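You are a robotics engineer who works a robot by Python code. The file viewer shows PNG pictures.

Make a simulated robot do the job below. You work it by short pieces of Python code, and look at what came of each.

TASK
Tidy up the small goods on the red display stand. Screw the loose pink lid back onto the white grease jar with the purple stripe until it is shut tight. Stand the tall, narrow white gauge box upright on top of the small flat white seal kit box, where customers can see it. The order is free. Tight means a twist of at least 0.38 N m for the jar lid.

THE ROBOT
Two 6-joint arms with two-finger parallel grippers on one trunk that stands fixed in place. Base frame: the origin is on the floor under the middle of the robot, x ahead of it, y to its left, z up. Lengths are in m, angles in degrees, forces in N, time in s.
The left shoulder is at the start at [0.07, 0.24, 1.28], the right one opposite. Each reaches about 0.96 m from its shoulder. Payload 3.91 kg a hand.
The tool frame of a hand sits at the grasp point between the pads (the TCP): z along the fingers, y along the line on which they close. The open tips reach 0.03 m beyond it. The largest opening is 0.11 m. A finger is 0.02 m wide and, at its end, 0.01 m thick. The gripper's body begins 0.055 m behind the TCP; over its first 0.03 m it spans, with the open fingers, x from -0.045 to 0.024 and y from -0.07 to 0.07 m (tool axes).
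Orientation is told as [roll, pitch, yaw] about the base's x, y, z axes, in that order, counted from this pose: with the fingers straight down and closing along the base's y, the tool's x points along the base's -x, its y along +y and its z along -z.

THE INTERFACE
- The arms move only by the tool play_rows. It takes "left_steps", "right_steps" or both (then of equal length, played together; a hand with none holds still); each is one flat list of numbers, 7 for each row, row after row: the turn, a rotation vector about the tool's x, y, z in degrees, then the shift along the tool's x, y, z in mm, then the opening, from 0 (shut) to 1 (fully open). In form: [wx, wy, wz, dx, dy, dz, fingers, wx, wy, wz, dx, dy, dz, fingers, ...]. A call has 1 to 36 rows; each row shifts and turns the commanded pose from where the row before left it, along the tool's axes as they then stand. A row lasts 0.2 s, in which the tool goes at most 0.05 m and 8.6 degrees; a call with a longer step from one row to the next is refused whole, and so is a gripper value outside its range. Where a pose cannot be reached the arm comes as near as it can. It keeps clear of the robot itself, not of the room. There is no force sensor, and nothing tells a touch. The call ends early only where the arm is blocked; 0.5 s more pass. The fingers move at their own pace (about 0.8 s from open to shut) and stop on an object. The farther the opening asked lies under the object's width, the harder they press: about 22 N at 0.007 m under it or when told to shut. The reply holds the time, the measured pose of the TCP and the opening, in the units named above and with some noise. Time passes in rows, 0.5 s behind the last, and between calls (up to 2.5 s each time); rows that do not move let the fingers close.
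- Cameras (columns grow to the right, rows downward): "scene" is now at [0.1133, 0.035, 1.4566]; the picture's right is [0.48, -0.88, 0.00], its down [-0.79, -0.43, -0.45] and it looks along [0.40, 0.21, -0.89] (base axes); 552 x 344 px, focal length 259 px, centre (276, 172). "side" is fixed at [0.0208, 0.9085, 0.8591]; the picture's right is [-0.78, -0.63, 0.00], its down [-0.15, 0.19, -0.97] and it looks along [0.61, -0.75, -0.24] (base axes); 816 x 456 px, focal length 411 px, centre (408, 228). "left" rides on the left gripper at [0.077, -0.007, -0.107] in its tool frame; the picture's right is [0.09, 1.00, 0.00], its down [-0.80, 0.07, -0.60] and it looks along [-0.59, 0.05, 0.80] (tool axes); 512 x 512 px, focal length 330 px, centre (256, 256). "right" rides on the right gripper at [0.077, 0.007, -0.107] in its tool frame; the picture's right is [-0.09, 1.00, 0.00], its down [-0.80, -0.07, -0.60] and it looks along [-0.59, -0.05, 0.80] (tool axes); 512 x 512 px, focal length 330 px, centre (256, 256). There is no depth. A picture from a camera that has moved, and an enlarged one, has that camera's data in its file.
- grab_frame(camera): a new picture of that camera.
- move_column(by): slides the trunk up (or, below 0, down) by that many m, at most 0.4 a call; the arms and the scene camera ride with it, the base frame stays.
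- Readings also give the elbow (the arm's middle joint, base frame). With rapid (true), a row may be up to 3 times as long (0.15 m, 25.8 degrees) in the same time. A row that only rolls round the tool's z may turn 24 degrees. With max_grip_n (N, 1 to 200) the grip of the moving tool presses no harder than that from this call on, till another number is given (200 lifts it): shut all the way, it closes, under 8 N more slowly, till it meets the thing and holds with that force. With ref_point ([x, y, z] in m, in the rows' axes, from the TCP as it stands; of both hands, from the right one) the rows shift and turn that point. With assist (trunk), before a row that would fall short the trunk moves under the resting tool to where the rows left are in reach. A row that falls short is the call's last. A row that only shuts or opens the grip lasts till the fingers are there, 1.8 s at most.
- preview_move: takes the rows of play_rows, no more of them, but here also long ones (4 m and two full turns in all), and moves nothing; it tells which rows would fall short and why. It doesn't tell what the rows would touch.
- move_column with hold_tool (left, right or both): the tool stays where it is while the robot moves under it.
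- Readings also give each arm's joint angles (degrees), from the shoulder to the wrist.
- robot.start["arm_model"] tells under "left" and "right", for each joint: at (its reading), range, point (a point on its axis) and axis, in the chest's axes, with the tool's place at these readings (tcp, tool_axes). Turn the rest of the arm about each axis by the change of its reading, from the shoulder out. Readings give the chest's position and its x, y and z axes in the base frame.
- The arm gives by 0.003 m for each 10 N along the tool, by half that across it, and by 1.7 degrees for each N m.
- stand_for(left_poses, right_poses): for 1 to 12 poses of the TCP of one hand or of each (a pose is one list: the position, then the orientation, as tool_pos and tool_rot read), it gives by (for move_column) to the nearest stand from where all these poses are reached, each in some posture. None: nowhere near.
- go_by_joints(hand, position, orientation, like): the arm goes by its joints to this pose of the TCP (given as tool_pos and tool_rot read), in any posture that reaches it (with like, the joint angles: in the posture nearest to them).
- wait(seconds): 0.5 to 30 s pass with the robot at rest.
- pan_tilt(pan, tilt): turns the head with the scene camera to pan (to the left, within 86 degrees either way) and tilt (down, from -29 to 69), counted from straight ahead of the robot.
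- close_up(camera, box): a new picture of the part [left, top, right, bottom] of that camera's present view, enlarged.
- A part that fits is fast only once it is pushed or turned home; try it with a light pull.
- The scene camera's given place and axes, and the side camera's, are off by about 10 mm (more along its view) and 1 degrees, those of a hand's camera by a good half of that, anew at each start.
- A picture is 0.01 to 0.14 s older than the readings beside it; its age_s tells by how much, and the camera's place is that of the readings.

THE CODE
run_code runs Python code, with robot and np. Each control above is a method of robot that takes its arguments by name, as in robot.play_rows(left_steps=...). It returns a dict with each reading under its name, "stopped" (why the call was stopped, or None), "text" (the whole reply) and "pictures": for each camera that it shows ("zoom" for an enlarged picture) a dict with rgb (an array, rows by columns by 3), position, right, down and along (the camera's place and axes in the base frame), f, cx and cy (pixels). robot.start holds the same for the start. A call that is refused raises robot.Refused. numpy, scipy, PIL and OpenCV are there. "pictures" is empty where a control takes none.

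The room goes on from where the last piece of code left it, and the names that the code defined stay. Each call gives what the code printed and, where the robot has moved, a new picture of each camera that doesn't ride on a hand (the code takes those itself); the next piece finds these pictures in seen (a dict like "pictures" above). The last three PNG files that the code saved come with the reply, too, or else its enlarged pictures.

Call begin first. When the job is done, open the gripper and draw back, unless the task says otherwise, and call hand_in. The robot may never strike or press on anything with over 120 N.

Request:
begin()

```text
The code runs in /workdir/runs/start0.
time_s: 0.0
left_tool_pos: [0.3574, 0.4257, 0.9438]
left_tool_rot: [0.0, 0.1, 0.0]
left_opening: 0.11
left_joint angles: [-13.5, 68.0, 0.0, 129.1, 64.5, -92.8, 35.8]
left_elbow: [0.0544, 0.6215, 1.1276]
right_tool_pos: [0.359, -0.2397, 0.814]
right_tool_rot: [0.0, 0.1, -0.1]
right_opening: 0.1098
right_joint angles: [-9.4, 0.1, 0.0, 124.3, 0.1, -114.9, 0.0]
right_elbow: [0.0223, -0.2432, 0.873]
trunk travel left (down, up): [-0.775, 0.165]
chest position: [0.0009, 0.0016, 1.2803]
chest axes: [[1.0, 0.0, -0.0014], [0.0, 1.0, -0.0013], [0.0014, 0.0013, 1.0]]
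head pan, tilt: [28.4, 63.2]
at 0 s; pictures: scene, side
```

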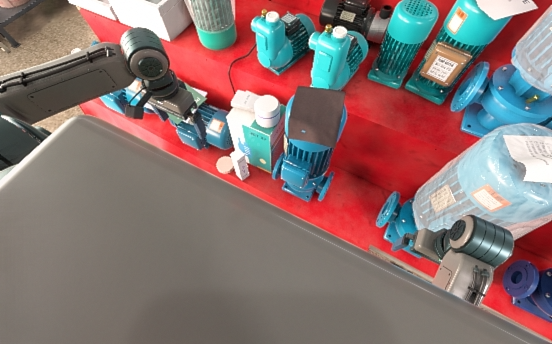

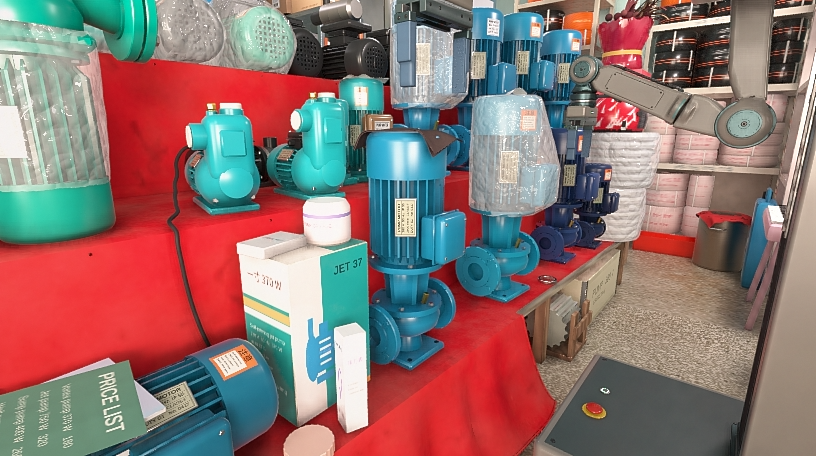

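```python
import json
print({k:(v if k not in('pictures','arm_model','text') else None) for k,v in robot.start.items()})
print(robot.start['arm_model'])
for k,p in robot.start['pictures'].items(): print(k,{a:b for a,b in p.items() if a!='rgb'})
r=robot.close_up(camera='scene',box=[200,80,310,190])
r=robot.close_up(camera='side',box=[220,180,400,300])
r=robot.close_up(camera='side',box=[250,300,430,456])
```

```text
{'stopped': None, 'text': None, 'time_s': 0.0, 'left_tool_pos': [0.3574, 0.4257, 0.9438], 'left_tool_rot': [0.0, 0.1, 0.0], 'left_opening': 0.11, 'left_joint angles': [-13.5, 68.0, 0.0, 129.1, 64.5, -92.8, 35.8], 'left_elbow': [0.0544, 0.6215, 1.1276], 'right_tool_pos': [0.359, -0.2397, 0.814], 'right_tool_rot': [0.0, 0.1, -0.1], 'right_opening': 0.1098, 'right_joint angles': [-9.4, 0.1, 0.0, 124.3, 0.1, -114.9, 0.0], 'right_elbow': [0.0223, -0.2432, 0.873], 'trunk travel left (down, up)': [-0.775, 0.165], 'chest position': [0.0009, 0.0016, 1.2803], 'chest axes': [[1.0, 0.0, -0.0014], [0.0, 1.0, -0.0013], [0.0014, 0.0013, 1.0]], 'head pan, tilt': [28.4, 63.2], 'pictures': None, 'arm_model': None}
{'left': {'at': [-13.49, 67.98, 0.0, 129.09, 64.47, -92.79, 35.82], 'range': [[-66.0, 170.0], [-23.0, 147.0], [0.0, 0.0], [2.0, 144.0], [-164.0, 164.0], [-115.0, 115.0], [-172.0, 172.0]], 'point': [[0.0683, 0.1642, 0.001], [0.0683, 0.2384, 0.0011], [0.0576, 0.3525, -0.0436], [0.0521, 0.6187, -0.1526], [0.1563, 0.5657, -0.1555], [0.3545, 0.4226, -0.1435], [0.3546, 0.4227, -0.1985]], 'axis': [[0.0, -1.0, -0.0013], [0.9727, 0.0003, -0.232], [0.0, 0.0, 0.0], [-0.215, -0.3738, -0.9022], [-0.8098, 0.5846, -0.0492], [-0.5852, -0.8109, -0.0022], [-0.0017, -0.0014, 1.0]], 'slides': [False, False, False, False, False, False, False], 'tcp': [0.3548, 0.4229, -0.3335], 'tool_axes':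 [[-1.0, 0.0001, -0.0017], [0.0001, 1.0, 0.0014], [0.0017, 0.0014, -1.0]]}, 'right': {'at': [-9.37, 0.06, 0.0, 124.26, 0.08, -114.87, 0.05], 'range': [[-66.0, 170.0], [-23.0, 147.0], [0.0, 0.0], [2.0, 144.0], [-164.0, 164.0], [-115.0, 115.0], [-172.0, 172.0]], 'point': [[0.0683, -0.1674, 0.0006], [0.0683, -0.2416, 0.0005], [0.0484, -0.2416, -0.1209], [0.0218, -0.2415, -0.4074], [0.1347, -0.2415, -0.3769], [0.3566, -0.2415, -0.2735], [0.3567, -0.2414, -0.3285]], 'axis': [[0.0, -1.0, -0.0013], [-0.9869, -0.0002, 0.1615], [0.0, 0.0, 0.0], [0.0002, -1.0, -0.0002], [0.9065, 0.0001, 0.4222], [0.0008, -1.0, -0.0014], [0.0017, 0.0014, -1.0]], 'slides': [False, False, False, False, False, False, False], 'tcp': [0.3569, -0.2412, -0.4635], 'tool_axes': [[-1.0, 0.0, -0.0017], [0.0, 1.0, 0.0014], [0.0017, 0.0014, -1.0]]}}
scene {'position': array([0.1133, 0.035 , 1.4566]), 'right': array([ 4.757e-01, -8.796e-01,  5.000e-04]), 'down': array([-0.7857, -0.4251, -0.4494]), 'along': array([ 0.3955,  0.2134, -0.8933]), 'f': 259.1, 'cx': 276.0, 'cy': 172.0, 'age_s': 0.03}
right {'position': array([ 0.283 , -0.233 ,  0.9209]), 'right': array([ 8.95e-02,  9.96e-01, -1.00e-04]), 'down': array([ 0.8012, -0.0719,  0.5942]), 'along': array([ 0.5918, -0.0532, -0.8043]), 'f': 329.6, 'cx': 256.0, 'cy': 256.0, 'age_s': 0.035}
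left {'position': array([0.2807, 0.4194, 1.0496]), 'right': array([-0.0863,  0.9962, -0.0019]), 'down': array([0.8013, 0.0706, 0.5941]), 'along': array([ 0.5921,  0.0497, -0.8043]), 'f': 329.6, 'cx': 256.0, 'cy': 256.0, 'age_s': 0.042}
side {'position': array([0.0208, 0.9085, 0.8591]), 'right': array([-0.7765, -0.6302,  0.    ]), 'down': array([-0.1506,  0.1855, -0.971 ]), 'along': array([ 0.6119, -0.754 , -0.2389]), 'f': 411.4, 'cx': 408.0, 'cy': 228.0, 'age_s': 0.033}
at 0 s; pictures: 002_zoom.png, 003_zoom.png, 004_zoom.png
```

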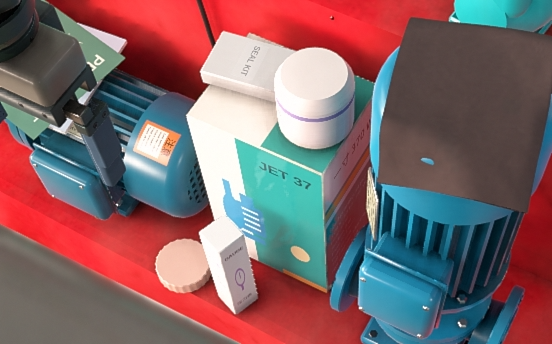

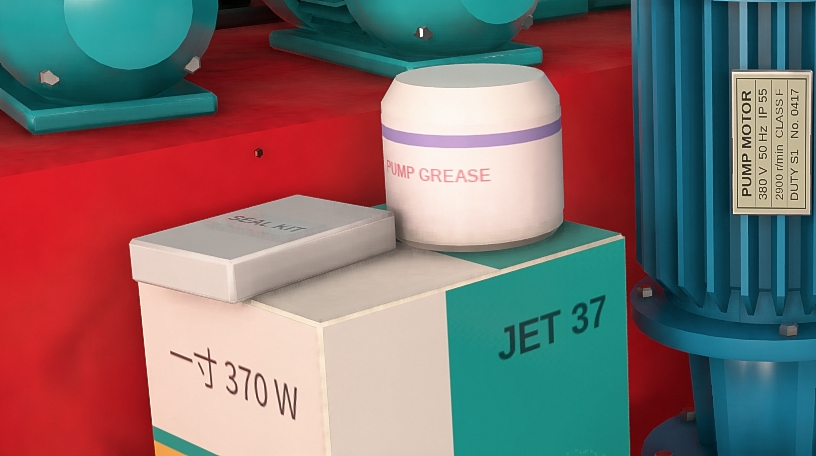

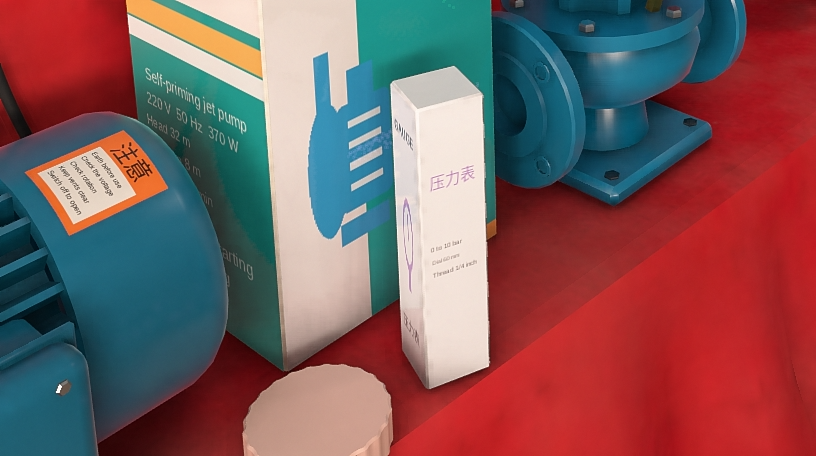

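```python
from PIL import Image, ImageDraw
from scipy.spatial.transform import Rotation as Rot
np.set_printoptions(precision=4,suppress=True)
def ray(p,u,v):
    d=np.array(p['along'])+np.array(p['right'])*(u-p['cx'])/p['f']+np.array(p['down'])*(v-p['cy'])/p['f']
    return np.array(p['position']),d/np.linalg.norm(d)
def proj(p,X):
    d=np.array(X)-np.array(p['position'])
    z=d@np.array(p['along'])
    return np.array([p['cx']+p['f']*(d@np.array(p['right']))/z,p['cy']+p['f']*(d@np.array(p['down']))/z])
def tri(*obs):
    A=np.zeros((3,3));b=np.zeros(3)
    for p,u,v in obs:
        o,d=ray(p,u,v);M=np.eye(3)-np.outer(d,d);A+=M;b+=M@o
    X=np.linalg.solve(A,b)
    return X,[np.round(proj(p,X)-[u,v],1) for p,u,v in obs]
def onz(p,u,v,z):
    o,d=ray(p,u,v);return o+d*(z-o[2])/d[2]
def save(p,name,s=1):
    im=Image.fromarray(p['rgb'].astype('uint8'))
    if s!=1: im=im.resize((int(im.width*s),int(im.height*s)),Image.LANCZOS)
    im.save(name)
def cu(c,box):
    return robot.close_up(camera=c,box=box)['pictures']['zoom']
def gf(c):
    return robot.grab_frame(camera=c)['pictures'][c]
Z1=cu('scene',[200,80,310,190]);Z2=cu('side',[220,180,400,300]);Z3=cu('side',[250,300,430,456])
for z in (Z1,Z2,Z3): print(z['rgb'].shape,z['f'],z['cx'],z['cy'])
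print('jar top',tri((Z1,313,77),(Z2,470,76)))
print('lid top',tri((Z1,182,262),(Z3,317,413)))
print('gauge top',tri((Z1,221,235),(Z3,437,88)))
print('carton FL',tri((Z1,188,112),(Z2,323,325)))
print('carton FR',tri((Z1,322,177),(Z2,625,236)))
print('seal FL',tri((Z1,201,70),(Z2,233,263)))
print('seal BL',tri((Z1,222,32),(Z2,131,241)))
L=gf('left');R=gf('right');save(L,'l.png');save(R,'r.png')
```

```text
(344, 552, 3) 810.4 341.7 287.7
(456, 816, 3) 1563.3 780.4 182.4
(456, 816, 3) 1202.5 606.8 -210.5
jar top (array([0.6691, 0.3734, 0.7153]), [array([0.1, 0.6]), array([-1. , -0.9])])
lid top (array([0.5327, 0.5482, 0.3306]), [array([-0. , -0.7]), array([1.6, 0.9])])
gauge top (array([0.5297, 0.447 , 0.5011]), [array([-0. , -0.7]), array([1.4, 0.8])])
carton FL (array([0.6031, 0.5217, 0.6312]), [array([0.6, 2.8]), array([-6.5, -4.9])])
carton FR (array([0.6023, 0.3265, 0.628 ]), [array([0. , 0.3]), array([-0.5, -0.4])])
seal FL (array([0.6554, 0.5318, 0.6526]), [array([0.6, 2.6]), array([-5.7, -4.5])])
seal BL (array([0.7237, 0.5432, 0.6529]), [array([0.5, 1.9]), array([-4.2, -3.4])])
at 0 s; pictures: l.png, r.png
```

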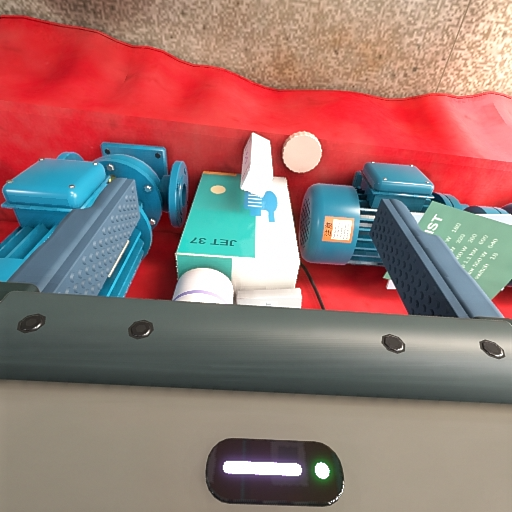

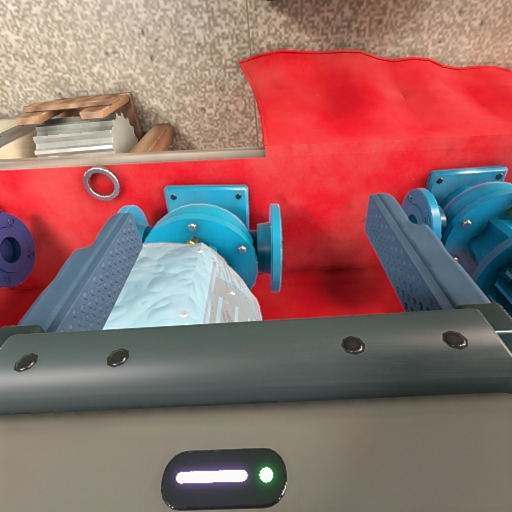

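```python
R0=np.diag([-1.,1,-1])
def Rm(rpy): return Rot.from_euler('xyz',rpy,degrees=True).as_matrix()@R0
def rpy(R): return Rot.from_matrix(R@R0).as_euler('xyz',degrees=True)
ST=dict(robot.start)
OP={'left':1.0,'right':1.0}
def upd(r,show=True):
    global ST
    ST=r
    if show:
        print('t',r['time_s'],'stopped',r['stopped'])
        for h in('left','right'):
            if h+'_tool_pos' in r: print(' ',h,r[h+'_tool_pos'],r[h+'_tool_rot'],r[h+'_opening'],r[h+'_joint angles'],'elb',r[h+'_elbow'])
    return r
def pose(h): return np.array(ST[h+'_tool_pos']),Rm(ST[h+'_tool_rot'])
def mkrows(p0,Ra,p1,Rb,op,step=0.03,astep=6,n=None):
    rv=Rot.from_matrix(Ra.T@Rb).as_rotvec()
    if n is None: n=max(1,int(np.ceil(max(np.linalg.norm(p1-p0)/step,np.degrees(np.linalg.norm(rv))/astep))))
    rows=[];Rc=Ra.copy();dR=Rot.from_rotvec(rv/n).as_matrix()
    for i in range(n):
        d=Rc.T@((p1-p0)/n)*1000
        rows.append(list(np.degrees(rv/n))+list(d)+[op]);Rc=Rc@dR
    return rows
def flat(rows): return [float(x) for r in rows for x in r]
def plan(h,wps,op=None,step=0.03,astep=6):
    p,R=pose(h);rows=[]
    op=OP[h] if op is None else op
    for q,o in wps:
        q=p if q is None else np.array(q,float)
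        Rb=R if o is None else (np.array(o) if np.ndim(o)==2 else Rm(o))
        rows+=mkrows(p,R,q,Rb,op,step,astep);p,R=q,Rb
    return rows
def play(h,rows,show=True,**kw):
    for i in range(0,len(rows),36):
        r=robot.play_rows(**{h+'_steps':flat(rows[i:i+36])},**kw)
        upd(r,show and (i+36>=len(rows) or r['stopped'] is not None))
        if r['stopped']: print(r['text']);break
    OP[h]=rows[-1][6]
    return r
def go(h,p=None,o=None,op=None,step=0.03,astep=6,show=True,**kw):
    return play(h,plan(h,[(p,o)],op,step,astep),show,**kw)
def prev(h,wps):
    r=robot.preview_move(**{h+'_steps':flat(plan(h,wps,step=0.2,astep=30))});print(r['text']);return r
r=go('left',[0.54,0.43,0.944],[0,0,0])
print(r['text'])
A1=gf('left');save(A1,'l.png',1.5)
```

```text
t 2.1 stopped None
  left [0.4521, 0.4294, 0.9433] [-0.6, -0.6, 0.1] 0.11 [8.1, 44.0, 0.0, 115.5, 50.1, -115.0, 19.6] elb [0.1299, 0.5249, 0.9899]
  right [0.3589, -0.2394, 0.8143] [0.0, 0.1, -0.1] 0.1098 [-9.4, -0.1, 0.0, 124.3, -0.2, -115.0, -0.1] elb [0.0254, -0.2378, 0.8736]
time_s: 2.1
left_tool_pos: [0.4521, 0.4294, 0.9433]
left_tool_rot: [-0.6, -0.6, 0.1]
left_opening: 0.11
left_joint angles: [8.1, 44.0, 0.0, 115.5, 50.1, -115.0, 19.6]
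left_elbow: [0.1299, 0.5249, 0.9899]
left hand out of reach, approached as far as the arm can: row 4 (row 4: joint 5 at its end (1 is at the shoulder); short by 0.01 m and 1.0 degrees)
right_tool_pos: [0.3589, -0.2394, 0.8143]
right_tool_rot: [0.0, 0.1, -0.1]
right_opening: 0.1098
right_joint angles: [-9.4, -0.1, 0.0, 124.3, -0.2, -115.0, -0.1]
right_elbow: [0.0254, -0.2378, 0.8736]
left joints allow a turn about the tool's z of: [190.0, -150.0]
trunk travel left (down, up): [-0.775, 0.165]
chest position: [0.0012, 0.0013, 1.2803]
chest axes: [[1.0, -0.0001, -0.0016], [0.0001, 1.0, -0.001], [0.0016, 0.001, 1.0]]
head pan, tilt: [28.4, 63.2]
at 2 s; pictures: scene, side, l.png
```

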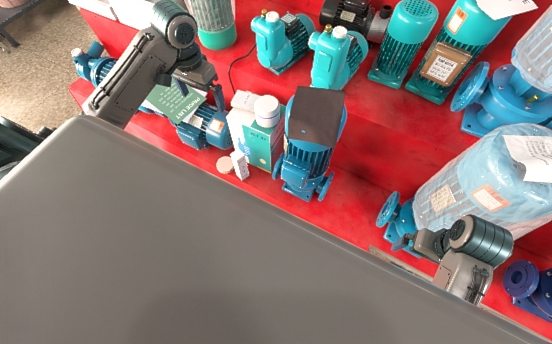

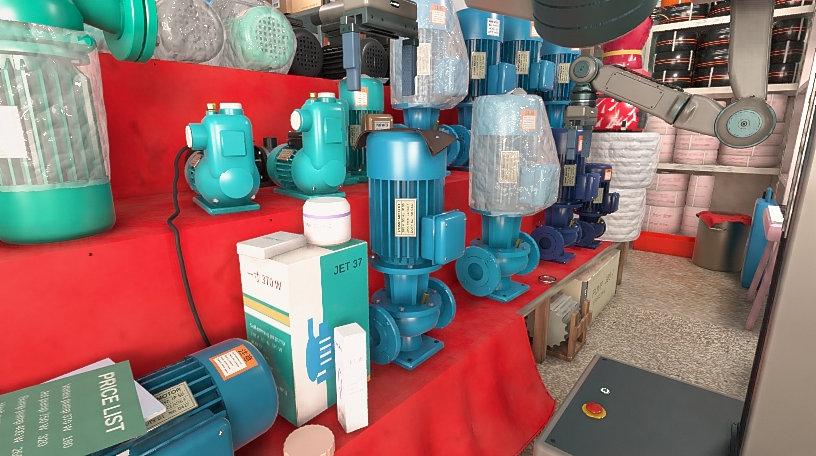

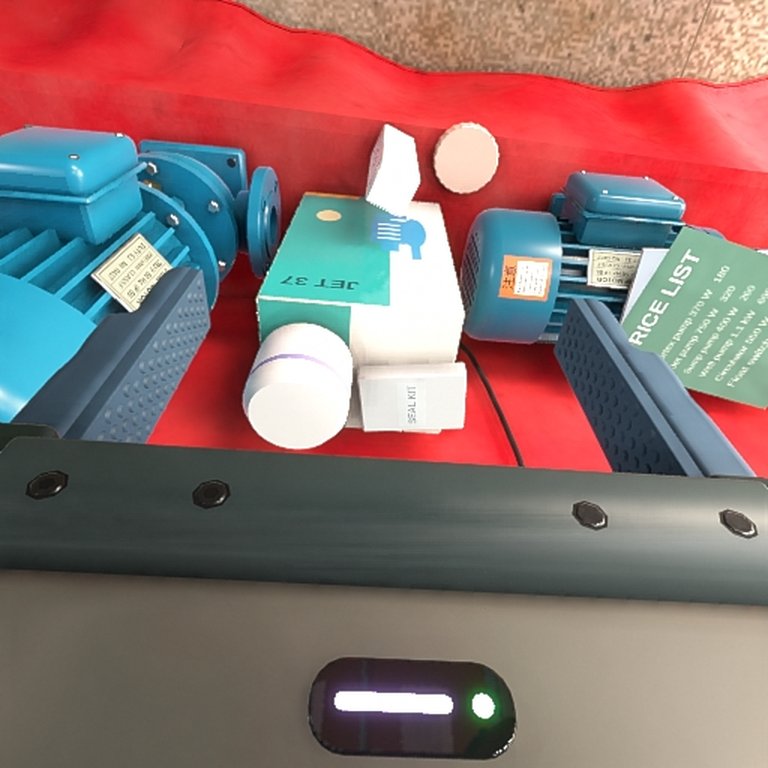

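```python
from scipy.optimize import least_squares
AM=robot.start['arm_model']
def fk(h,q,zc=1.2803):
    m=AM[h];R=np.eye(3);t=np.zeros(3);pts=[]
    for i in range(7):
        pt=np.array(m['point'][i]);pts.append(R@pt+t)
        ax=np.array(m['axis'][i])
        if np.linalg.norm(ax)<.5: continue
        Ri=Rot.from_rotvec(ax/np.linalg.norm(ax)*np.radians(q[i]-m['at'][i])).as_matrix()
        t=t+R@(pt-Ri@pt);R=R@Ri
    off=np.array([0.001,0.0015,zc])
    return R@np.array(m['tcp'])+t+off,R@np.array(m['tool_axes']).T,np.array(pts)+off
IDX=[0,1,3,4,5,6]
def ik(h,p,R,zc,q0=None,tries=1):
    m=AM[h];lo=np.array(m['range'])[IDX,0];hi=np.array(m['range'])[IDX,1]
    if np.ndim(R)==1:R=Rm(R)
    def full(x):
        q=np.zeros(7);q[IDX]=x;return q
    def f(x):
        pp,RR,_=fk(h,full(x),zc)
        return np.r_[(pp-p)*1000,np.degrees(Rot.from_matrix(RR.T@R).as_rotvec())*3]
    out=[]
    for k in range(tries):
        x0=np.array(q0 if q0 is not None else ST[h+'_joint angles'],float)[IDX] if k==0 else lo+(hi-lo)*np.random.rand(6)
        s=least_squares(f,np.clip(x0,lo+.01,hi-.01),bounds=(lo,hi),max_nfev=60)
        out.append((np.linalg.norm(s.fun),full(s.x)))
    if tries==1:return out[0]
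    good=[]
    for e,q in out:
        if e<1 and not any(np.abs(q-g).max()<3 for g in good):good.append(q)
    return good
p,R,pts=fk('left',ST['left_joint angles']);print(p,rpy(R),pts)
Z4=cu('left',[140,190,330,320]);Z5=cu('left',[225,65,345,165])
for z in (Z4,Z5): print(z['rgb'].shape,z['f'],z['cx'],z['cy'])
Z6=cu('side',[330,100,500,390])
```

```text
[0.4493 0.4282 0.9475] [-0.4681 -0.6391  0.0607] [[0.0693 0.1657 1.2813]
 [0.0693 0.2399 1.2814]
 [0.0819 0.3255 1.1939]
 [0.1311 0.5251 0.9927]
 [0.2393 0.5031 1.0311]
 [0.4472 0.4297 1.1374]
 [0.4478 0.4293 1.0825]]
(512, 512, 3) 888.2 312.6 258.7
(512, 512, 3) 1406.3 132.3 857.6
at 2 s; pictures: 013_zoom.png, 014_zoom.png, 015_zoom.png
```

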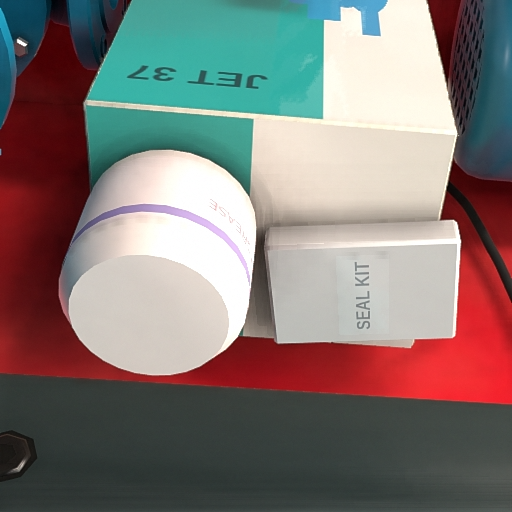

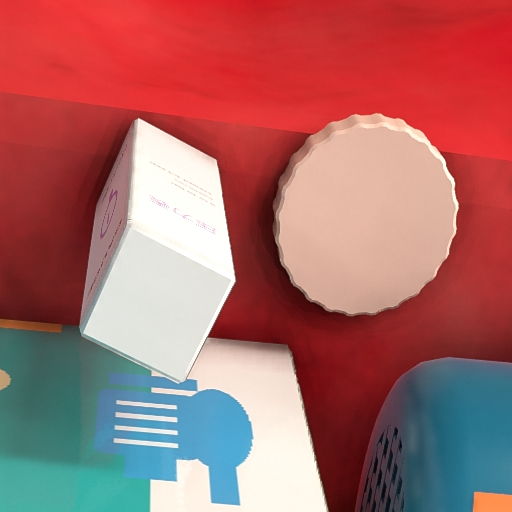

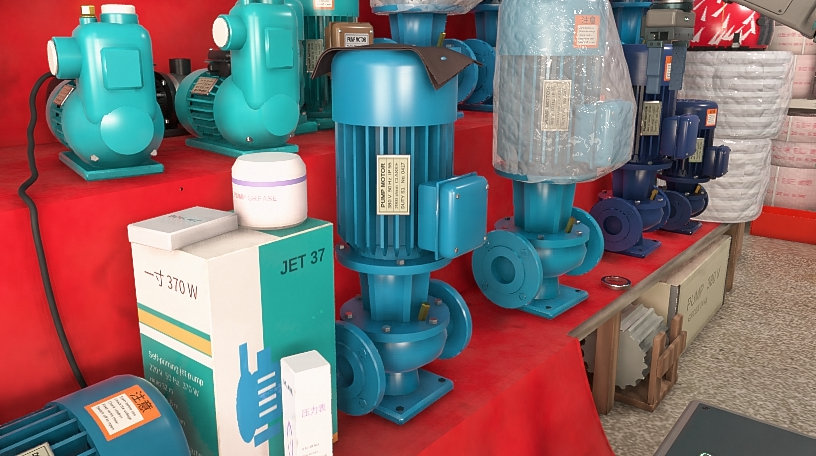

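```python
print('jar top',tri((Z1,313,77),(Z2,470,76),(Z4,149,314)))
print('lid top',tri((Z1,182,262),(Z3,317,413),(Z5,367,220)))
for a,b in [((235,281),(420,111)),((131,222),(482,94)),((183,382),(391,81)),((81,334),(454,66))]:
    print('gauge',tri((Z5,*a),(Z3,*b)))
print('gauge bottom',tri((Z5,217,161),(Z3,428,389)),tri((Z5,138,119),(Z3,489,366)))
print('carton FL',tri((Z1,188,112),(Z2,323,325),(Z4,456,134)))
print('carton FR',tri((Z1,322,177),(Z2,625,236),(Z4,84,102)))
print('carton FL bottom',tri((Z3,286,371),(Z5,290,345)))
print('seal FL',tri((Z1,201,70),(Z2,233,263),(Z4,460,240)))
print('seal BL',tri((Z1,222,32),(Z2,131,241),(Z4,455,339)))
print('seal BR',tri((Z2,298,195),(Z4,277,343)))
print('seal FR',tri((Z2,394,212),(Z4,268,250)))
P1=cu('scene',[255,75,375,205]);P2=cu('side',[350,110,490,290]);P3=cu('left',[0,70,200,290])
```

```text
jar top (array([0.6687, 0.37  , 0.7158]), [array([2.5, 1.6]), array([ 4.5, -2.5]), array([10.6,  2.6])])
lid top (array([0.5294, 0.5459, 0.3314]), [array([0. , 1.3]), array([8.2, 0. ]), array([ 7.6, 12.3])])
gauge (array([0.517 , 0.4703, 0.4997]), [array([3.9, 6.4]), array([4.5, 0.8])])
gauge (array([0.5016, 0.4308, 0.4996]), [array([ 7. , 11.2]), array([7.4, 1. ])])
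gauge (array([0.5573, 0.4561, 0.5   ]), [array([5.9, 9. ]), array([6.4, 1.4])])
gauge (array([0.5432, 0.4151, 0.4989]), [array([6.3, 9.5]), array([6.4, 1.1])])
gauge bottom (array([0.5142, 0.4719, 0.3067]), [array([ 6.1, 10.3]), array([8.6, 1. ])]) (array([0.4996, 0.4321, 0.3061]), [array([ 6.1, 10.2]), array([8. , 0.8])])
carton FL (array([0.602 , 0.5197, 0.6305]), [array([1.5, 4.4]), array([-1. , -4.2]), array([6. , 5.7])])
carton FR (array([0.6014, 0.3233, 0.6287]), [array([1.9, 1.4]), array([ 4.8, -2.8]), array([9.6, 3.4])])
carton FL bottom (array([0.5963, 0.5203, 0.3079]), [array([7.6, 1.5]), array([5.2, 8.2])])
seal FL (array([0.655 , 0.5297, 0.6517]), [array([2. , 3.8]), array([-1. , -3.7]), array([6.2, 4.1])])
seal BL (array([0.7249, 0.5407, 0.6522]), [array([2.7, 2.3]), array([-0.5, -3.6]), array([6.8, 0.8])])
seal BR (array([0.7446, 0.4316, 0.6478]), [array([3.1, 1.5]), array([1.7, 2.5])])
seal FR (array([0.674 , 0.4217, 0.6482]), [array([2.9, 1.2]), array([1.7, 2.4])])
at 2 s; pictures: 016_zoom.png, 017_zoom.png, 018_zoom.png
```

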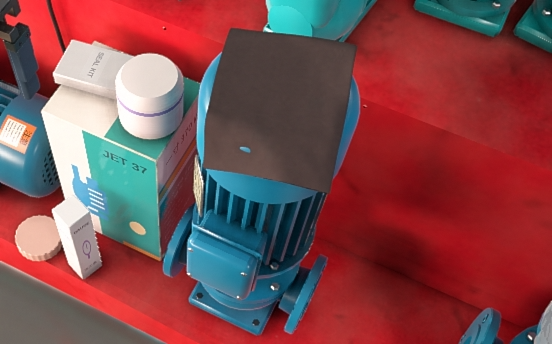

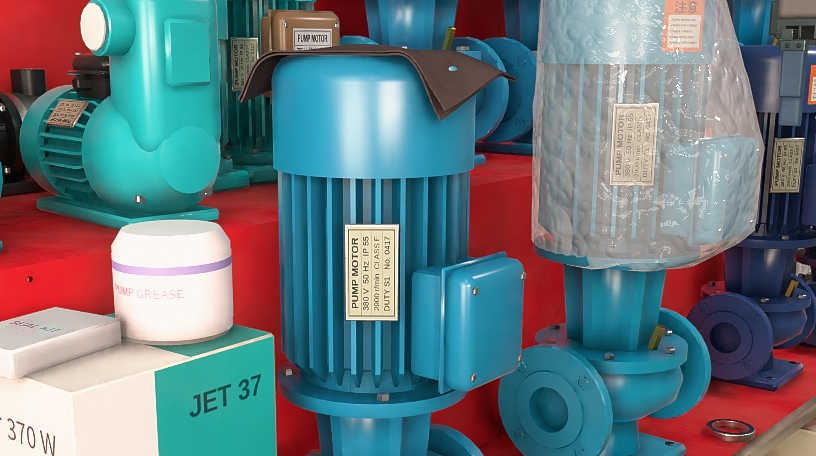

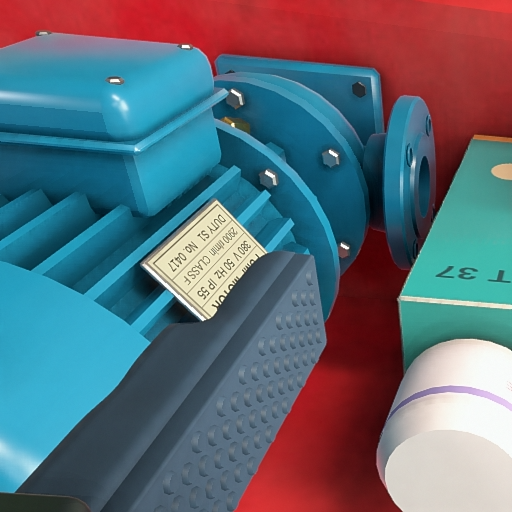

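```python
print('screw top +y',tri((P2,475,291),(P3,115,80)))
print('screw bot +y',tri((P2,474,377),(P3,186,47)))
print('screw bot -y',tri((P2,521,358),(P3,44,34)))
print('plate top front',tri((P2,398,225),(P3,141,263)))
print('plate bot front',tri((P2,398,320),(P3,216,199)))
print('cloth corner front +y',tri((P2,441,119),(P1,204,168)))
print('cloth corner back +y',tri((P2,241,96),(P1,230,29)))
print('cloth corner front -y',tri((P2,516,78),(P1,330,192)))
print('cloth dot',tri((P2,453,68),(P1,245,149)))
# jar size
for u,v in [(69,305),(229,322),(149,255),(155,374)]: print(onz(Z4,u,v,0.716))
for u,v in [(274,220),(459,208)]: print(onz(Z5,u,v,0.3314))
D=(np.array([0.6687,0.37,0.68])-Z2['position'])@Z2['along']
print('jar dia',(563-382)/Z2['f']*D,'top dia',(545-394)/Z2['f']*D)
for v in (76,105,130,232):
    o,d=ray(Z2,472,v);t=np.linalg.norm(np.array([0.6687,0.37])-o[:2])/np.linalg.norm(d[:2]);print(v,o+t*d)
```

```text
screw top +y (array([0.4845, 0.2014, 0.6593]), [array([ 5.8, -0.5]), array([8.7, 8.9])])
screw bot +y (array([0.4832, 0.2026, 0.5849]), [array([ 5.2, -0.4]), array([6.4, 7.2])])
screw bot -y (array([0.4842, 0.1252, 0.5834]), [array([ 5. , -0.7]), array([7.6, 7.4])])
plate top front (array([0.5536, 0.2183, 0.7089]), [array([4.7, 0.2]), array([6.7, 6.6])])
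plate bot front (array([0.5516, 0.2209, 0.6266]), [array([4.1, 0.1]), array([4.8, 5.2])])
cloth corner front +y (array([0.5201, 0.2136, 0.7997]), [array([-1.3, -1. ]), array([0. , 1.2])])
cloth corner back +y (array([0.7003, 0.2695, 0.8192]), [array([-6.9, -6.4]), array([1. , 6.7])])
cloth corner front -y (array([0.5384, 0.0721, 0.8285]), [array([-1.8, -1.2]), array([-0. ,  1.8])])
cloth dot (array([0.5377, 0.174 , 0.8396]), [array([-2.2, -1.6]), array([0.1, 2.1])])
[0.6654 0.3256 0.716 ]
[0.6686 0.4044 0.716 ]
[0.6307 0.3655 0.716 ]
[0.7085 0.3671 0.716 ]
[0.5284 0.4971 0.3314]
[0.515  0.5835 0.3314]
jar dia 0.097865506300774 top dia 0.08164470415147444
76 [0.6696 0.371  0.7145]
105 [0.67   0.3716 0.6987]
130 [0.6704 0.3721 0.685 ]
232 [0.6721 0.3741 0.6281]
at 2 s; pictures: none, as the robot has not moved
```

```python
print(robot.stand_for(right_poses=[[0.65,0.36,0.67,0,-90,30]])['text'])
for zc in (1.28,1.2,1.1,1.0,0.9):
    print('zc',zc)
    for nm,p,o in [('lid',[0.527,0.544,0.345],[0,0,-58]),('lid up',[0.5,0.56,0.6],[0,0,-58]),('jar',[0.669,0.37,0.735],[0,0,0]),('jar up',[0.669,0.37,0.80],[0,0,0]),('gauge',[0.53,0.443,0.49],[0,0,-20]),('gauge place',[0.70,0.48,0.85],[0,0,0]),('mid',[0.36,0.1,0.8],[0,0,0]),('view',[0.55,0.43,0.85],[0,0,0])]:
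        e,q=ik('left',np.array(p),o,zc);print('  ',nm,round(e,1),q.round(0),fk('left',q,zc)[2][3].round(2))
S=seen['side']
print('base corner',onz(S,600,357,0.25),onz(S,600,357,0.3),onz(S,600,357,0.35))
```

```text
by: None
zc 1.28
   lid 140.1 [ 26.  18.   0.   6.  26. -21. -87.] [0.26 0.37 0.94]
   lid up 0.0 [ 18.  28.   0.  45.  29. -68. -79.] [0.2  0.43 0.94]
   jar 0.0 [ 34.  12.   0.  52.  10. -87.  -7.] [0.31 0.32 0.96]
   jar up 0.0 [ 34.  13.   0.  63.  11. -98.  -6.] [0.31 0.33 0.96]
   gauge 10.8 [ 34.  15.   0.   6.  18. -41. -42.] [0.31 0.35 0.96]
   gauge place 0.0 [ 44.  21.   0.  49.  15. -96. -14.] [0.35 0.39 1.02]
   mid 27.1 [ -10.  -23.    0.  117.  -17. -108.   -9.] [0.02 0.08 0.91]
   view 0.0 [  18.   27.    0.   91.   27. -109.    0.] [0.2  0.42 0.94]
zc 1.2
   lid 79.8 [ 29.  20.   0.   6.  26. -29. -88.] [0.28 0.38 0.87]
   lid up 0.0 [ 12.  33.   0.  64.  33. -80. -72.] [0.16 0.46 0.87]
   jar 0.0 [  35.   13.    0.   65.   11. -100.   -6.] [0.31 0.33 0.88]
   jar up 0.0 [  37.   14.    0.   71.   12. -109.   -5.] [0.32 0.34 0.89]
   gauge 0.0 [ 19.  17.   0.  46.  18. -67. -33.] [0.22 0.36 0.84]
   gauge place 0.0 [  47.   23.    0.   58.   16. -106.  -12.] [0.36 0.4  0.96]
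   mid 46.4 [  -8.  -23.    0.  128.  -14. -115.  -10.] [0.03 0.08 0.82]
   view 10.5 [  21.   31.    0.   98.   34. -115.    5.] [0.21 0.45 0.88]
zc 1.1
   lid 14.3 [ 35.  22.   0.   6.  25. -44. -90.] [0.31 0.4  0.8 ]
   lid up 0.0 [ 10.  40.   0.  79.  39. -92. -65.] [0.14 0.5  0.8 ]
   jar 0.0 [  38.   14.    0.   74.   12. -113.   -4.] [0.33 0.34 0.8 ]
   jar up 21.1 [  40.   16.    0.   80.   15. -115.   -2.] [0.34 0.35 0.81]
   gauge 0.0 [ 13.  21.   0.  69.  21. -84. -27.] [0.18 0.39 0.73]
   gauge place 9.7 [  52.   24.    0.   64.   17. -115.  -12.] [0.38 0.41 0.89]
   mid 89.3 [  -8.  -23.    0.  141.   -7. -115.  -11.] [0.04 0.08 0.72]
   view 36.5 [  25.   41.    0.  106.   50. -115.   14.] [0.22 0.51 0.83]
zc 1.0
   lid 0.0 [ 20.  27.   0.  48.  27. -72. -77.] [0.21 0.43 0.66]
   lid up 0.0 [  11.   47.    0.   89.   47. -101.  -58.] [0.14 0.54 0.73]
   jar 34.9 [  41.   17.    0.   84.   18. -115.   -1.] [0.34 0.36 0.72]
   jar up 58.1 [  43.   20.    0.   88.   25. -115.    2.] [0.35 0.38 0.74]
   gauge 0.0 [ 13.  26.   0.  85.  26. -98. -22.] [0.17 0.42 0.65]
   gauge place 45.6 [  57.   27.    0.   68.   21. -115.  -10.] [0.39 0.42 0.82]
   mid 137.8 [  11.   20.    0.  144.   70. -115.   53.] [0.16 0.38 0.63]
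   view 57.9 [  31.   49.    0.  110.   65. -115.   22.] [0.23 0.55 0.78]
zc 0.9
   lid 0.0 [ 15.  33.   0.  68.  32. -87. -70.] [0.18 0.46 0.57]
   lid up 0.0 [  17.   54.    0.   96.   56. -110.  -53.] [0.16 0.57 0.68]
   jar 69.3 [  45.   22.    0.   90.   29. -115.    4.] [0.35 0.39 0.65]
   jar up 88.3 [  49.   25.    0.   92.   37. -115.    8.] [0.36 0.41 0.68]
   gauge 0.0 [  16.   31.    0.   95.   32. -111.  -17.] [0.19 0.45 0.57]
   gauge place 75.0 [  66.   27.    0.   67.   21. -115.  -11.] [0.41 0.43 0.77]
   mid 146.5 [  32.   28.    0.  144.   96. -115.   78.] [0.28 0.43 0.6 ]
   view 80.8 [  40.   54.    0.  110.   75. -115.   27.] [0.24 0.57 0.73]
base corner [ 0.2476 -0.2012  0.25  ] [ 0.2289 -0.1101  0.3   ] [ 0.2103 -0.019   0.35  ]
at 2 s; pictures: scene, side
```

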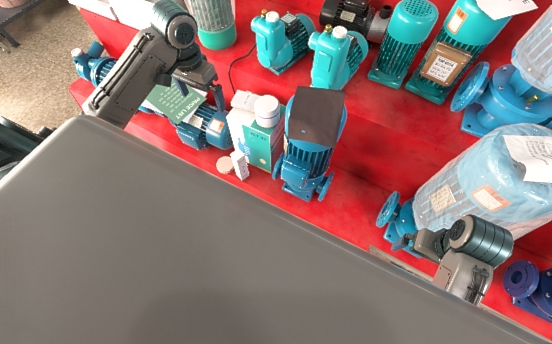

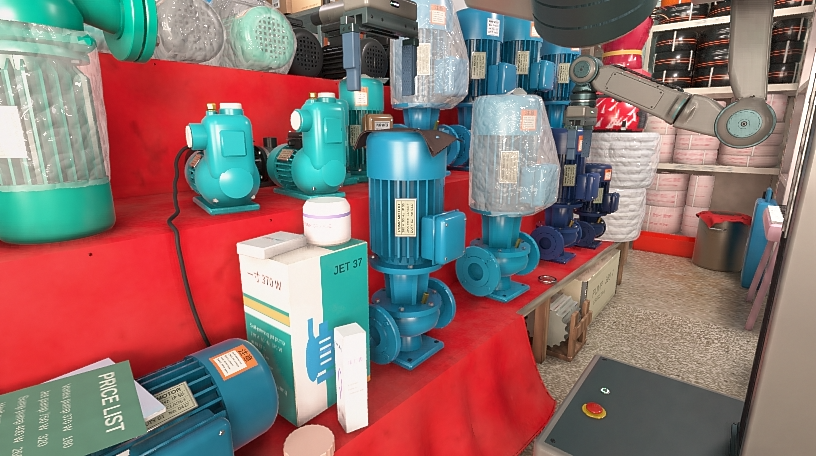

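```python
V=[]
def view(h='left'):
    r=robot.grab_frame(camera=h);p=r['pictures'][h];p['tp']=r.get(h+'_tool_pos',ST[h+'_tool_pos']);p['tr']=r.get(h+'_tool_rot',ST[h+'_tool_rot']);return p
V.append(view())
go('left',[0.50,0.45,0.84],[0,0,0]);V.append(view())
H1=cu('side',[240,0,440,200])
go('left',[0.54,0.50,0.82],[0,0,-58]);V.append(view())
H2=cu('side',[200,0,400,220])
save(H1,'h1.png');save(H2,'h2.png');save(V[-1],'l.png',1.5)
```

```text
t 3.6 stopped None
  left [0.4994, 0.4489, 0.8409] [0.3, -0.1, 0.1] 0.11 [9.7, 33.4, 0.0, 98.3, 34.2, -106.5, 4.8] elb [0.1473, 0.4653, 0.9471]
  right [0.3588, -0.2394, 0.8143] [0.0, 0.1, -0.1] 0.1098 [-9.4, -0.1, 0.0, 124.4, -0.2, -115.0, -0.1] elb [0.0254, -0.2378, 0.8736]
t 6.2 stopped None
  left [0.5396, 0.5007, 0.8204] [-0.2, -0.1, -58.1] 0.11 [16.0, 34.0, 0.0, 84.3, 33.4, -101.3, -61.4] elb [0.1841, 0.4687, 0.9609]
  right [0.3591, -0.2394, 0.8141] [0.0, 0.1, -0.1] 0.1098 [-9.4, -0.1, 0.0, 124.4, -0.2, -115.0, -0.1] elb [0.0254, -0.2378, 0.8736]
at 6 s; pictures: scene, side, h1.png, h2.png, l.png
```

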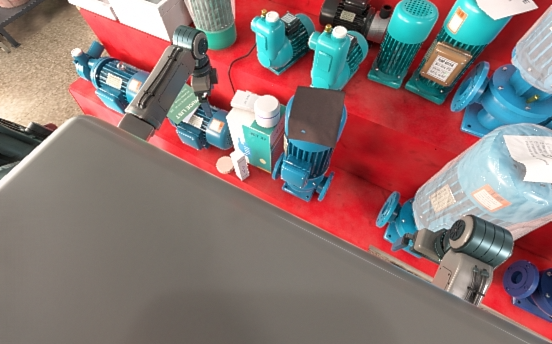

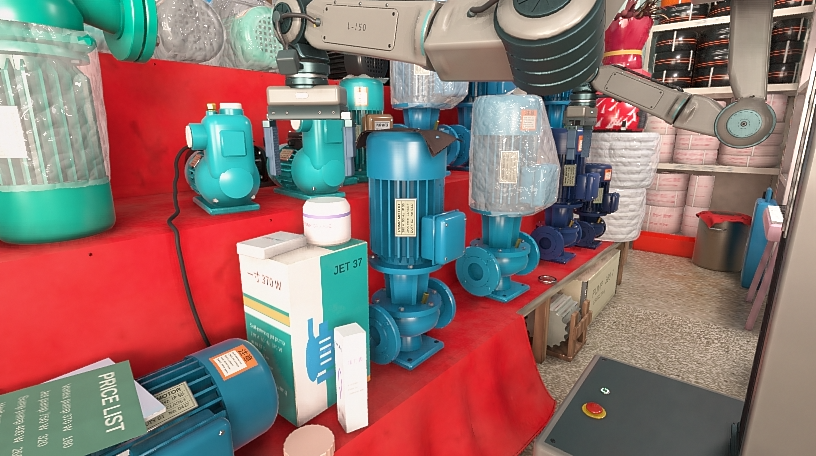

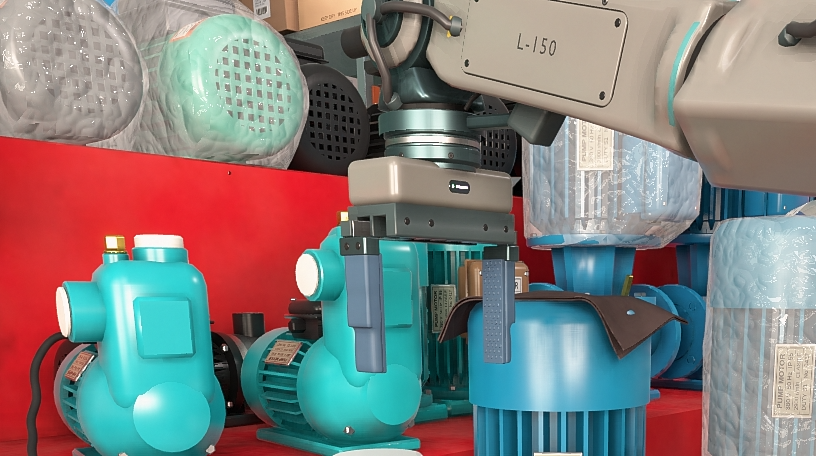

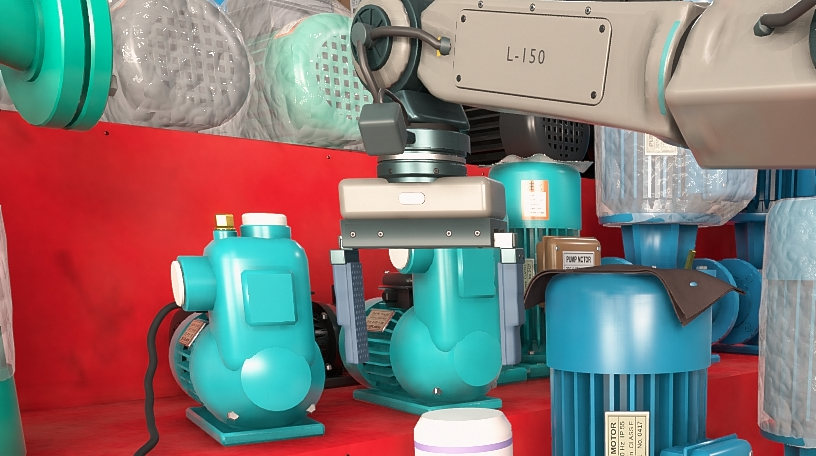

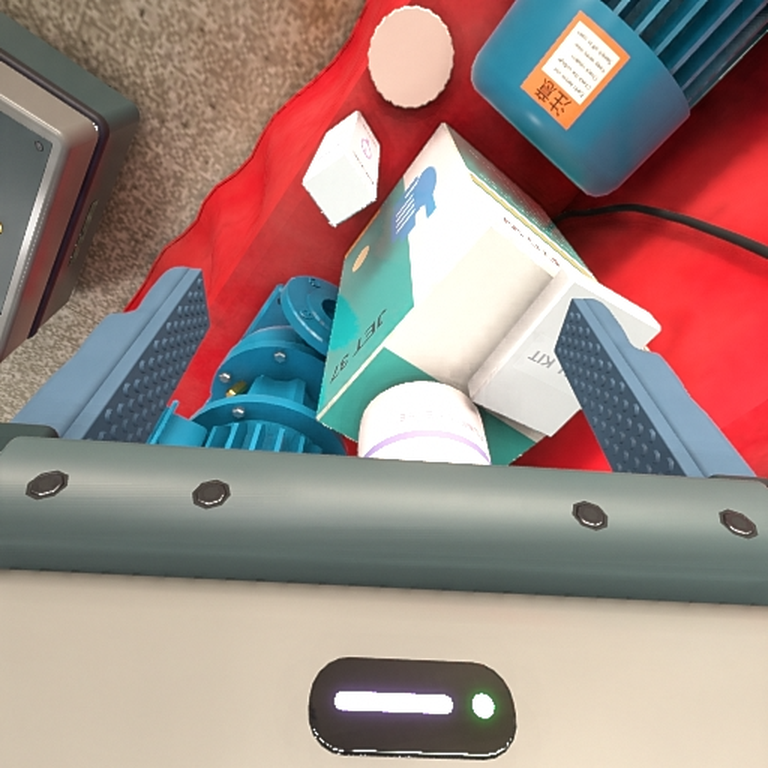

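```python
for p,o in [([0.54,0.50,0.82],[0,0,-30]),([0.58,0.45,0.83],[0,0,0]),([0.60,0.44,0.86],[0,0,35]),([0.62,0.42,0.87],[0,0,70]),([0.60,0.46,0.87],[0,-15,20]),([0.52,0.46,0.84],[10,-10,-20]),([0.60,0.48,0.86],[0,0,-80])]:
    go('left',p,o,show=False);print(ST['stopped'],ST['left_tool_pos'],ST['left_tool_rot']);V.append(view())
def sheet(ims,name,cols=3):
    h,w=ims[0].shape[:2];rows=(len(ims)+cols-1)//cols
    M=np.zeros((rows*h,cols*w,3),np.uint8)
    for i,m in enumerate(ims):M[i//cols*h:i//cols*h+h,i%cols*w:i%cols*w+w]=m
    Image.fromarray(M).save(name)
sheet([v['rgb'][:320] for v in V],'sheet.png')
```

```text
None [0.54, 0.5, 0.819] [-0.2, 0.1, -30.2]
None [0.58, 0.4495, 0.8298] [0.2, -0.1, 0.2]
None [0.5986, 0.4397, 0.8596] [0.1, 0.1, 35.0]
None [0.6209, 0.42, 0.871] [-0.3, 0.1, 69.9]
None [0.6009, 0.4602, 0.8693] [0.2, -15.0, 20.0]
None [0.5194, 0.4607, 0.8402] [10.1, -9.8, -19.9]
None [0.5982, 0.4796, 0.8599] [0.2, -0.2, -80.1]
at 20 s; pictures: scene, side, sheet.png
```

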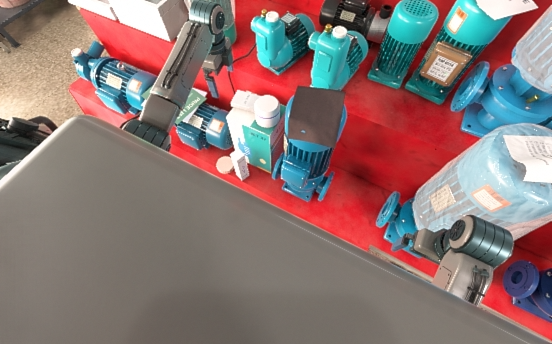

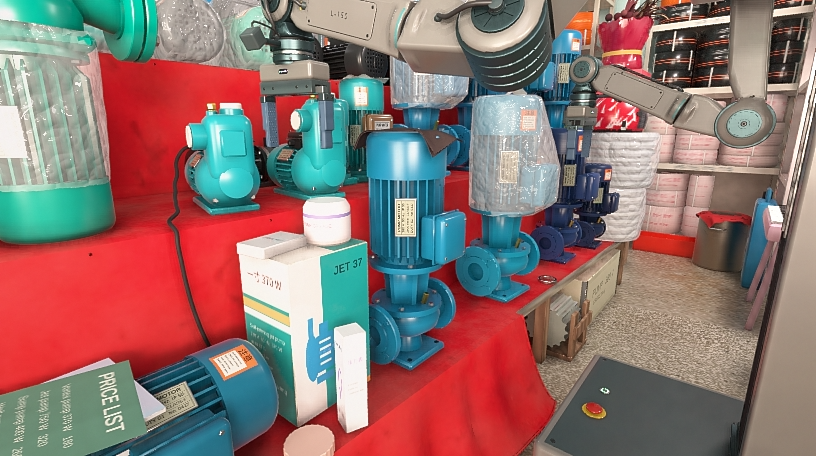

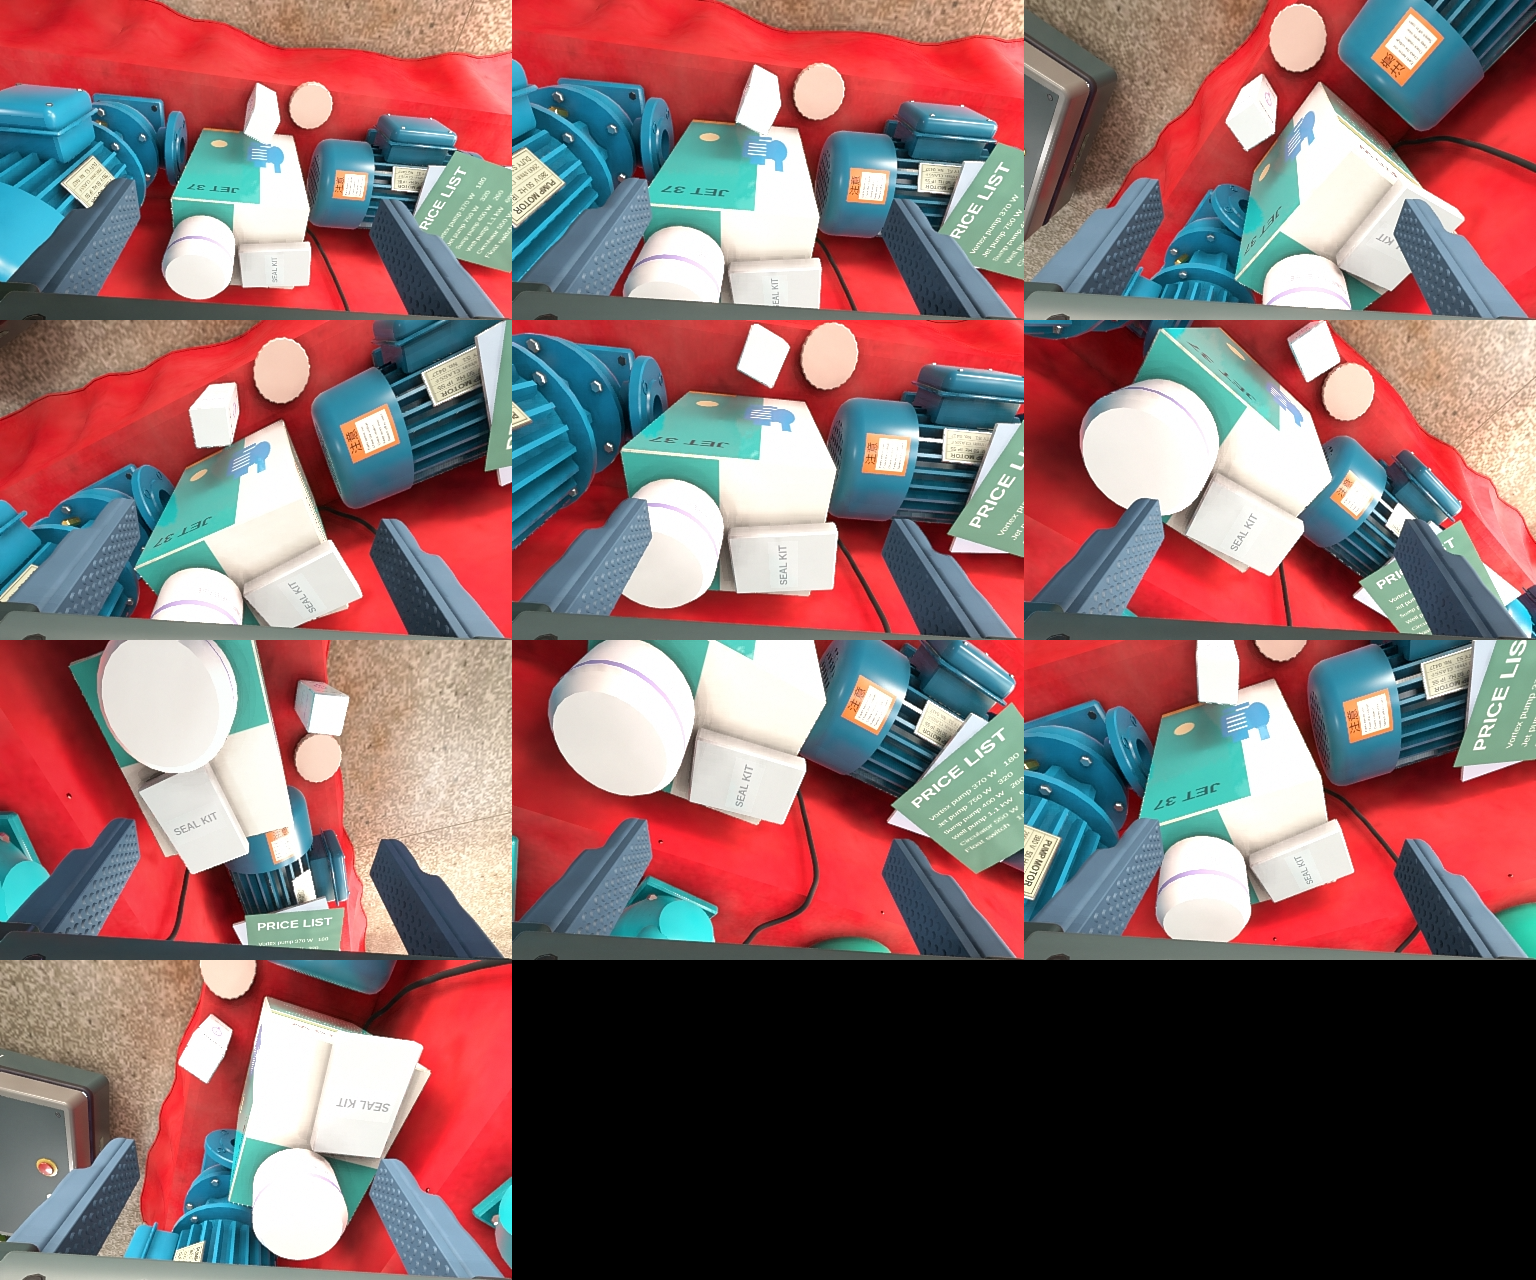

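```python
import cv2
sift=cv2.SIFT_create(nfeatures=3000,contrastThreshold=0.02)
mask=np.zeros((1024,1024),np.uint8);mask[:580]=255
cv2.fillPoly(mask,[np.array([[0,540],[220,340],[290,340],[290,450],[190,620],[0,620]]),np.array([[730,390],[800,385],[1024,600],[1024,650],[800,650],[730,480]])],0)
def feats(v):
    g=cv2.resize(cv2.cvtColor(v['rgb'].astype('uint8'),cv2.COLOR_RGB2GRAY),None,fx=2,fy=2,interpolation=cv2.INTER_CUBIC)
    k,d=sift.detectAndCompute(g,mask);return np.array([a.pt for a in k])/2+0.125,d
F=[feats(v) for v in V]
def camM(p): return np.array([p['right'],p['down'],p['along']]).T
def orth(M):
    U,_,Vt=np.linalg.svd(M);return U@Vt
def epi(Ci,Ri,Cj,Rj,a,b,f=329.6):
    da=np.c_[(a-256)/f,np.ones(len(a))]@Ri.T;db=np.c_[(b-256)/f,np.ones(len(b))]@Rj.T
    t=Cj-Ci;n1=np.cross(t,da);n2=np.cross(t,db)
    e=(n1*db).sum(1)
    return f*e/np.sqrt(((n1@Rj)[:,:2]**2).sum(1)+((n2@Ri)[:,:2]**2).sum(1))
M=[]
bf=cv2.BFMatcher()
for i in range(len(V)):
    for j in range(i+1,len(V)):
        m=[a for a,b in bf.knnMatch(F[i][1],F[j][1],k=2) if a.distance<0.72*b.distance]
        if len(m)<5: continue
        a=F[i][0][[x.queryIdx for x in m]];b=F[j][0][[x.trainIdx for x in m]]
        e=epi(V[i]['position'],orth(camM(V[i])),V[j]['position'],orth(camM(V[j])),a,b)
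        k=np.abs(e)<8
        if k.sum()>=5:M.append((i,j,a[k],b[k]))
print(len(M),sum(len(m[2]) for m in M))
def cams(x):
    out=[]
    for i,v in enumerate(V):
        Rc=orth(camM(v));n=x[6+6*i:12+6*i]
        out.append((v['position']+Rc@x[:3]/1000+n[:3]/1000,Rot.from_rotvec(np.radians(n[3:])).as_matrix()@Rc@Rot.from_rotvec(np.radians(x[3:6])).as_matrix()))
    return out
def res(x):
    c=cams(x)
    r=[epi(*c[i],*c[j],a,b)/0.4 for i,j,a,b in M]
    n=x[6:].reshape(-1,6)
    return np.concatenate(r+[x[:3]/6,x[3:6]/0.6,(n[:,:3]/0.5).ravel(),(n[:,3:]/0.1).ravel()])
x0=np.zeros(6+6*len(V));print(np.median(np.abs(res(x0)))*.4)
s=least_squares(res,x0,loss='soft_l1');s=least_squares(res,s.x,loss='cauchy',f_scale=2)
print(s.x[:6],np.median(np.abs(res(s.x)))*.4);print(np.sqrt(np.diag(np.linalg.inv(s.jac.T@s.jac)))[:6]);print(s.x[6:].reshape(-1,6).round(2))
CAL={'left':s.x[:6].copy()};XS=s.x.copy()
```

```text
45 5070
1.317868383401979
[-1.3847  4.4758 -0.3436 -0.6374 -0.126  -0.1364] 0.10483992762769632
[0.565  1.1751 1.473  0.0662 0.1315 0.1644]
[[-0.69 -0.09 -1.82 -0.05  0.01 -0.08]
 [ 0.03  0.5   0.1  -0.03  0.03  0.01]
 [-0.41 -0.03  0.2   0.02 -0.04  0.06]
 [ 0.21  0.21  0.61  0.03 -0.   -0.04]
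 [-0.08  1.04 -0.74  0.02  0.01  0.02]
 [ 0.25 -0.9   0.9   0.01 -0.    0.  ]
 [ 0.12  0.33 -0.11  0.04 -0.07 -0.04]
 [-0.   -0.34 -0.23  0.01  0.09  0.01]
 [ 0.14 -0.24  1.11 -0.03 -0.01 -0.02]
 [ 0.19 -0.27 -0.88 -0.06 -0.02  0.08]]
at 20 s; pictures: none, as the robot has not moved
```

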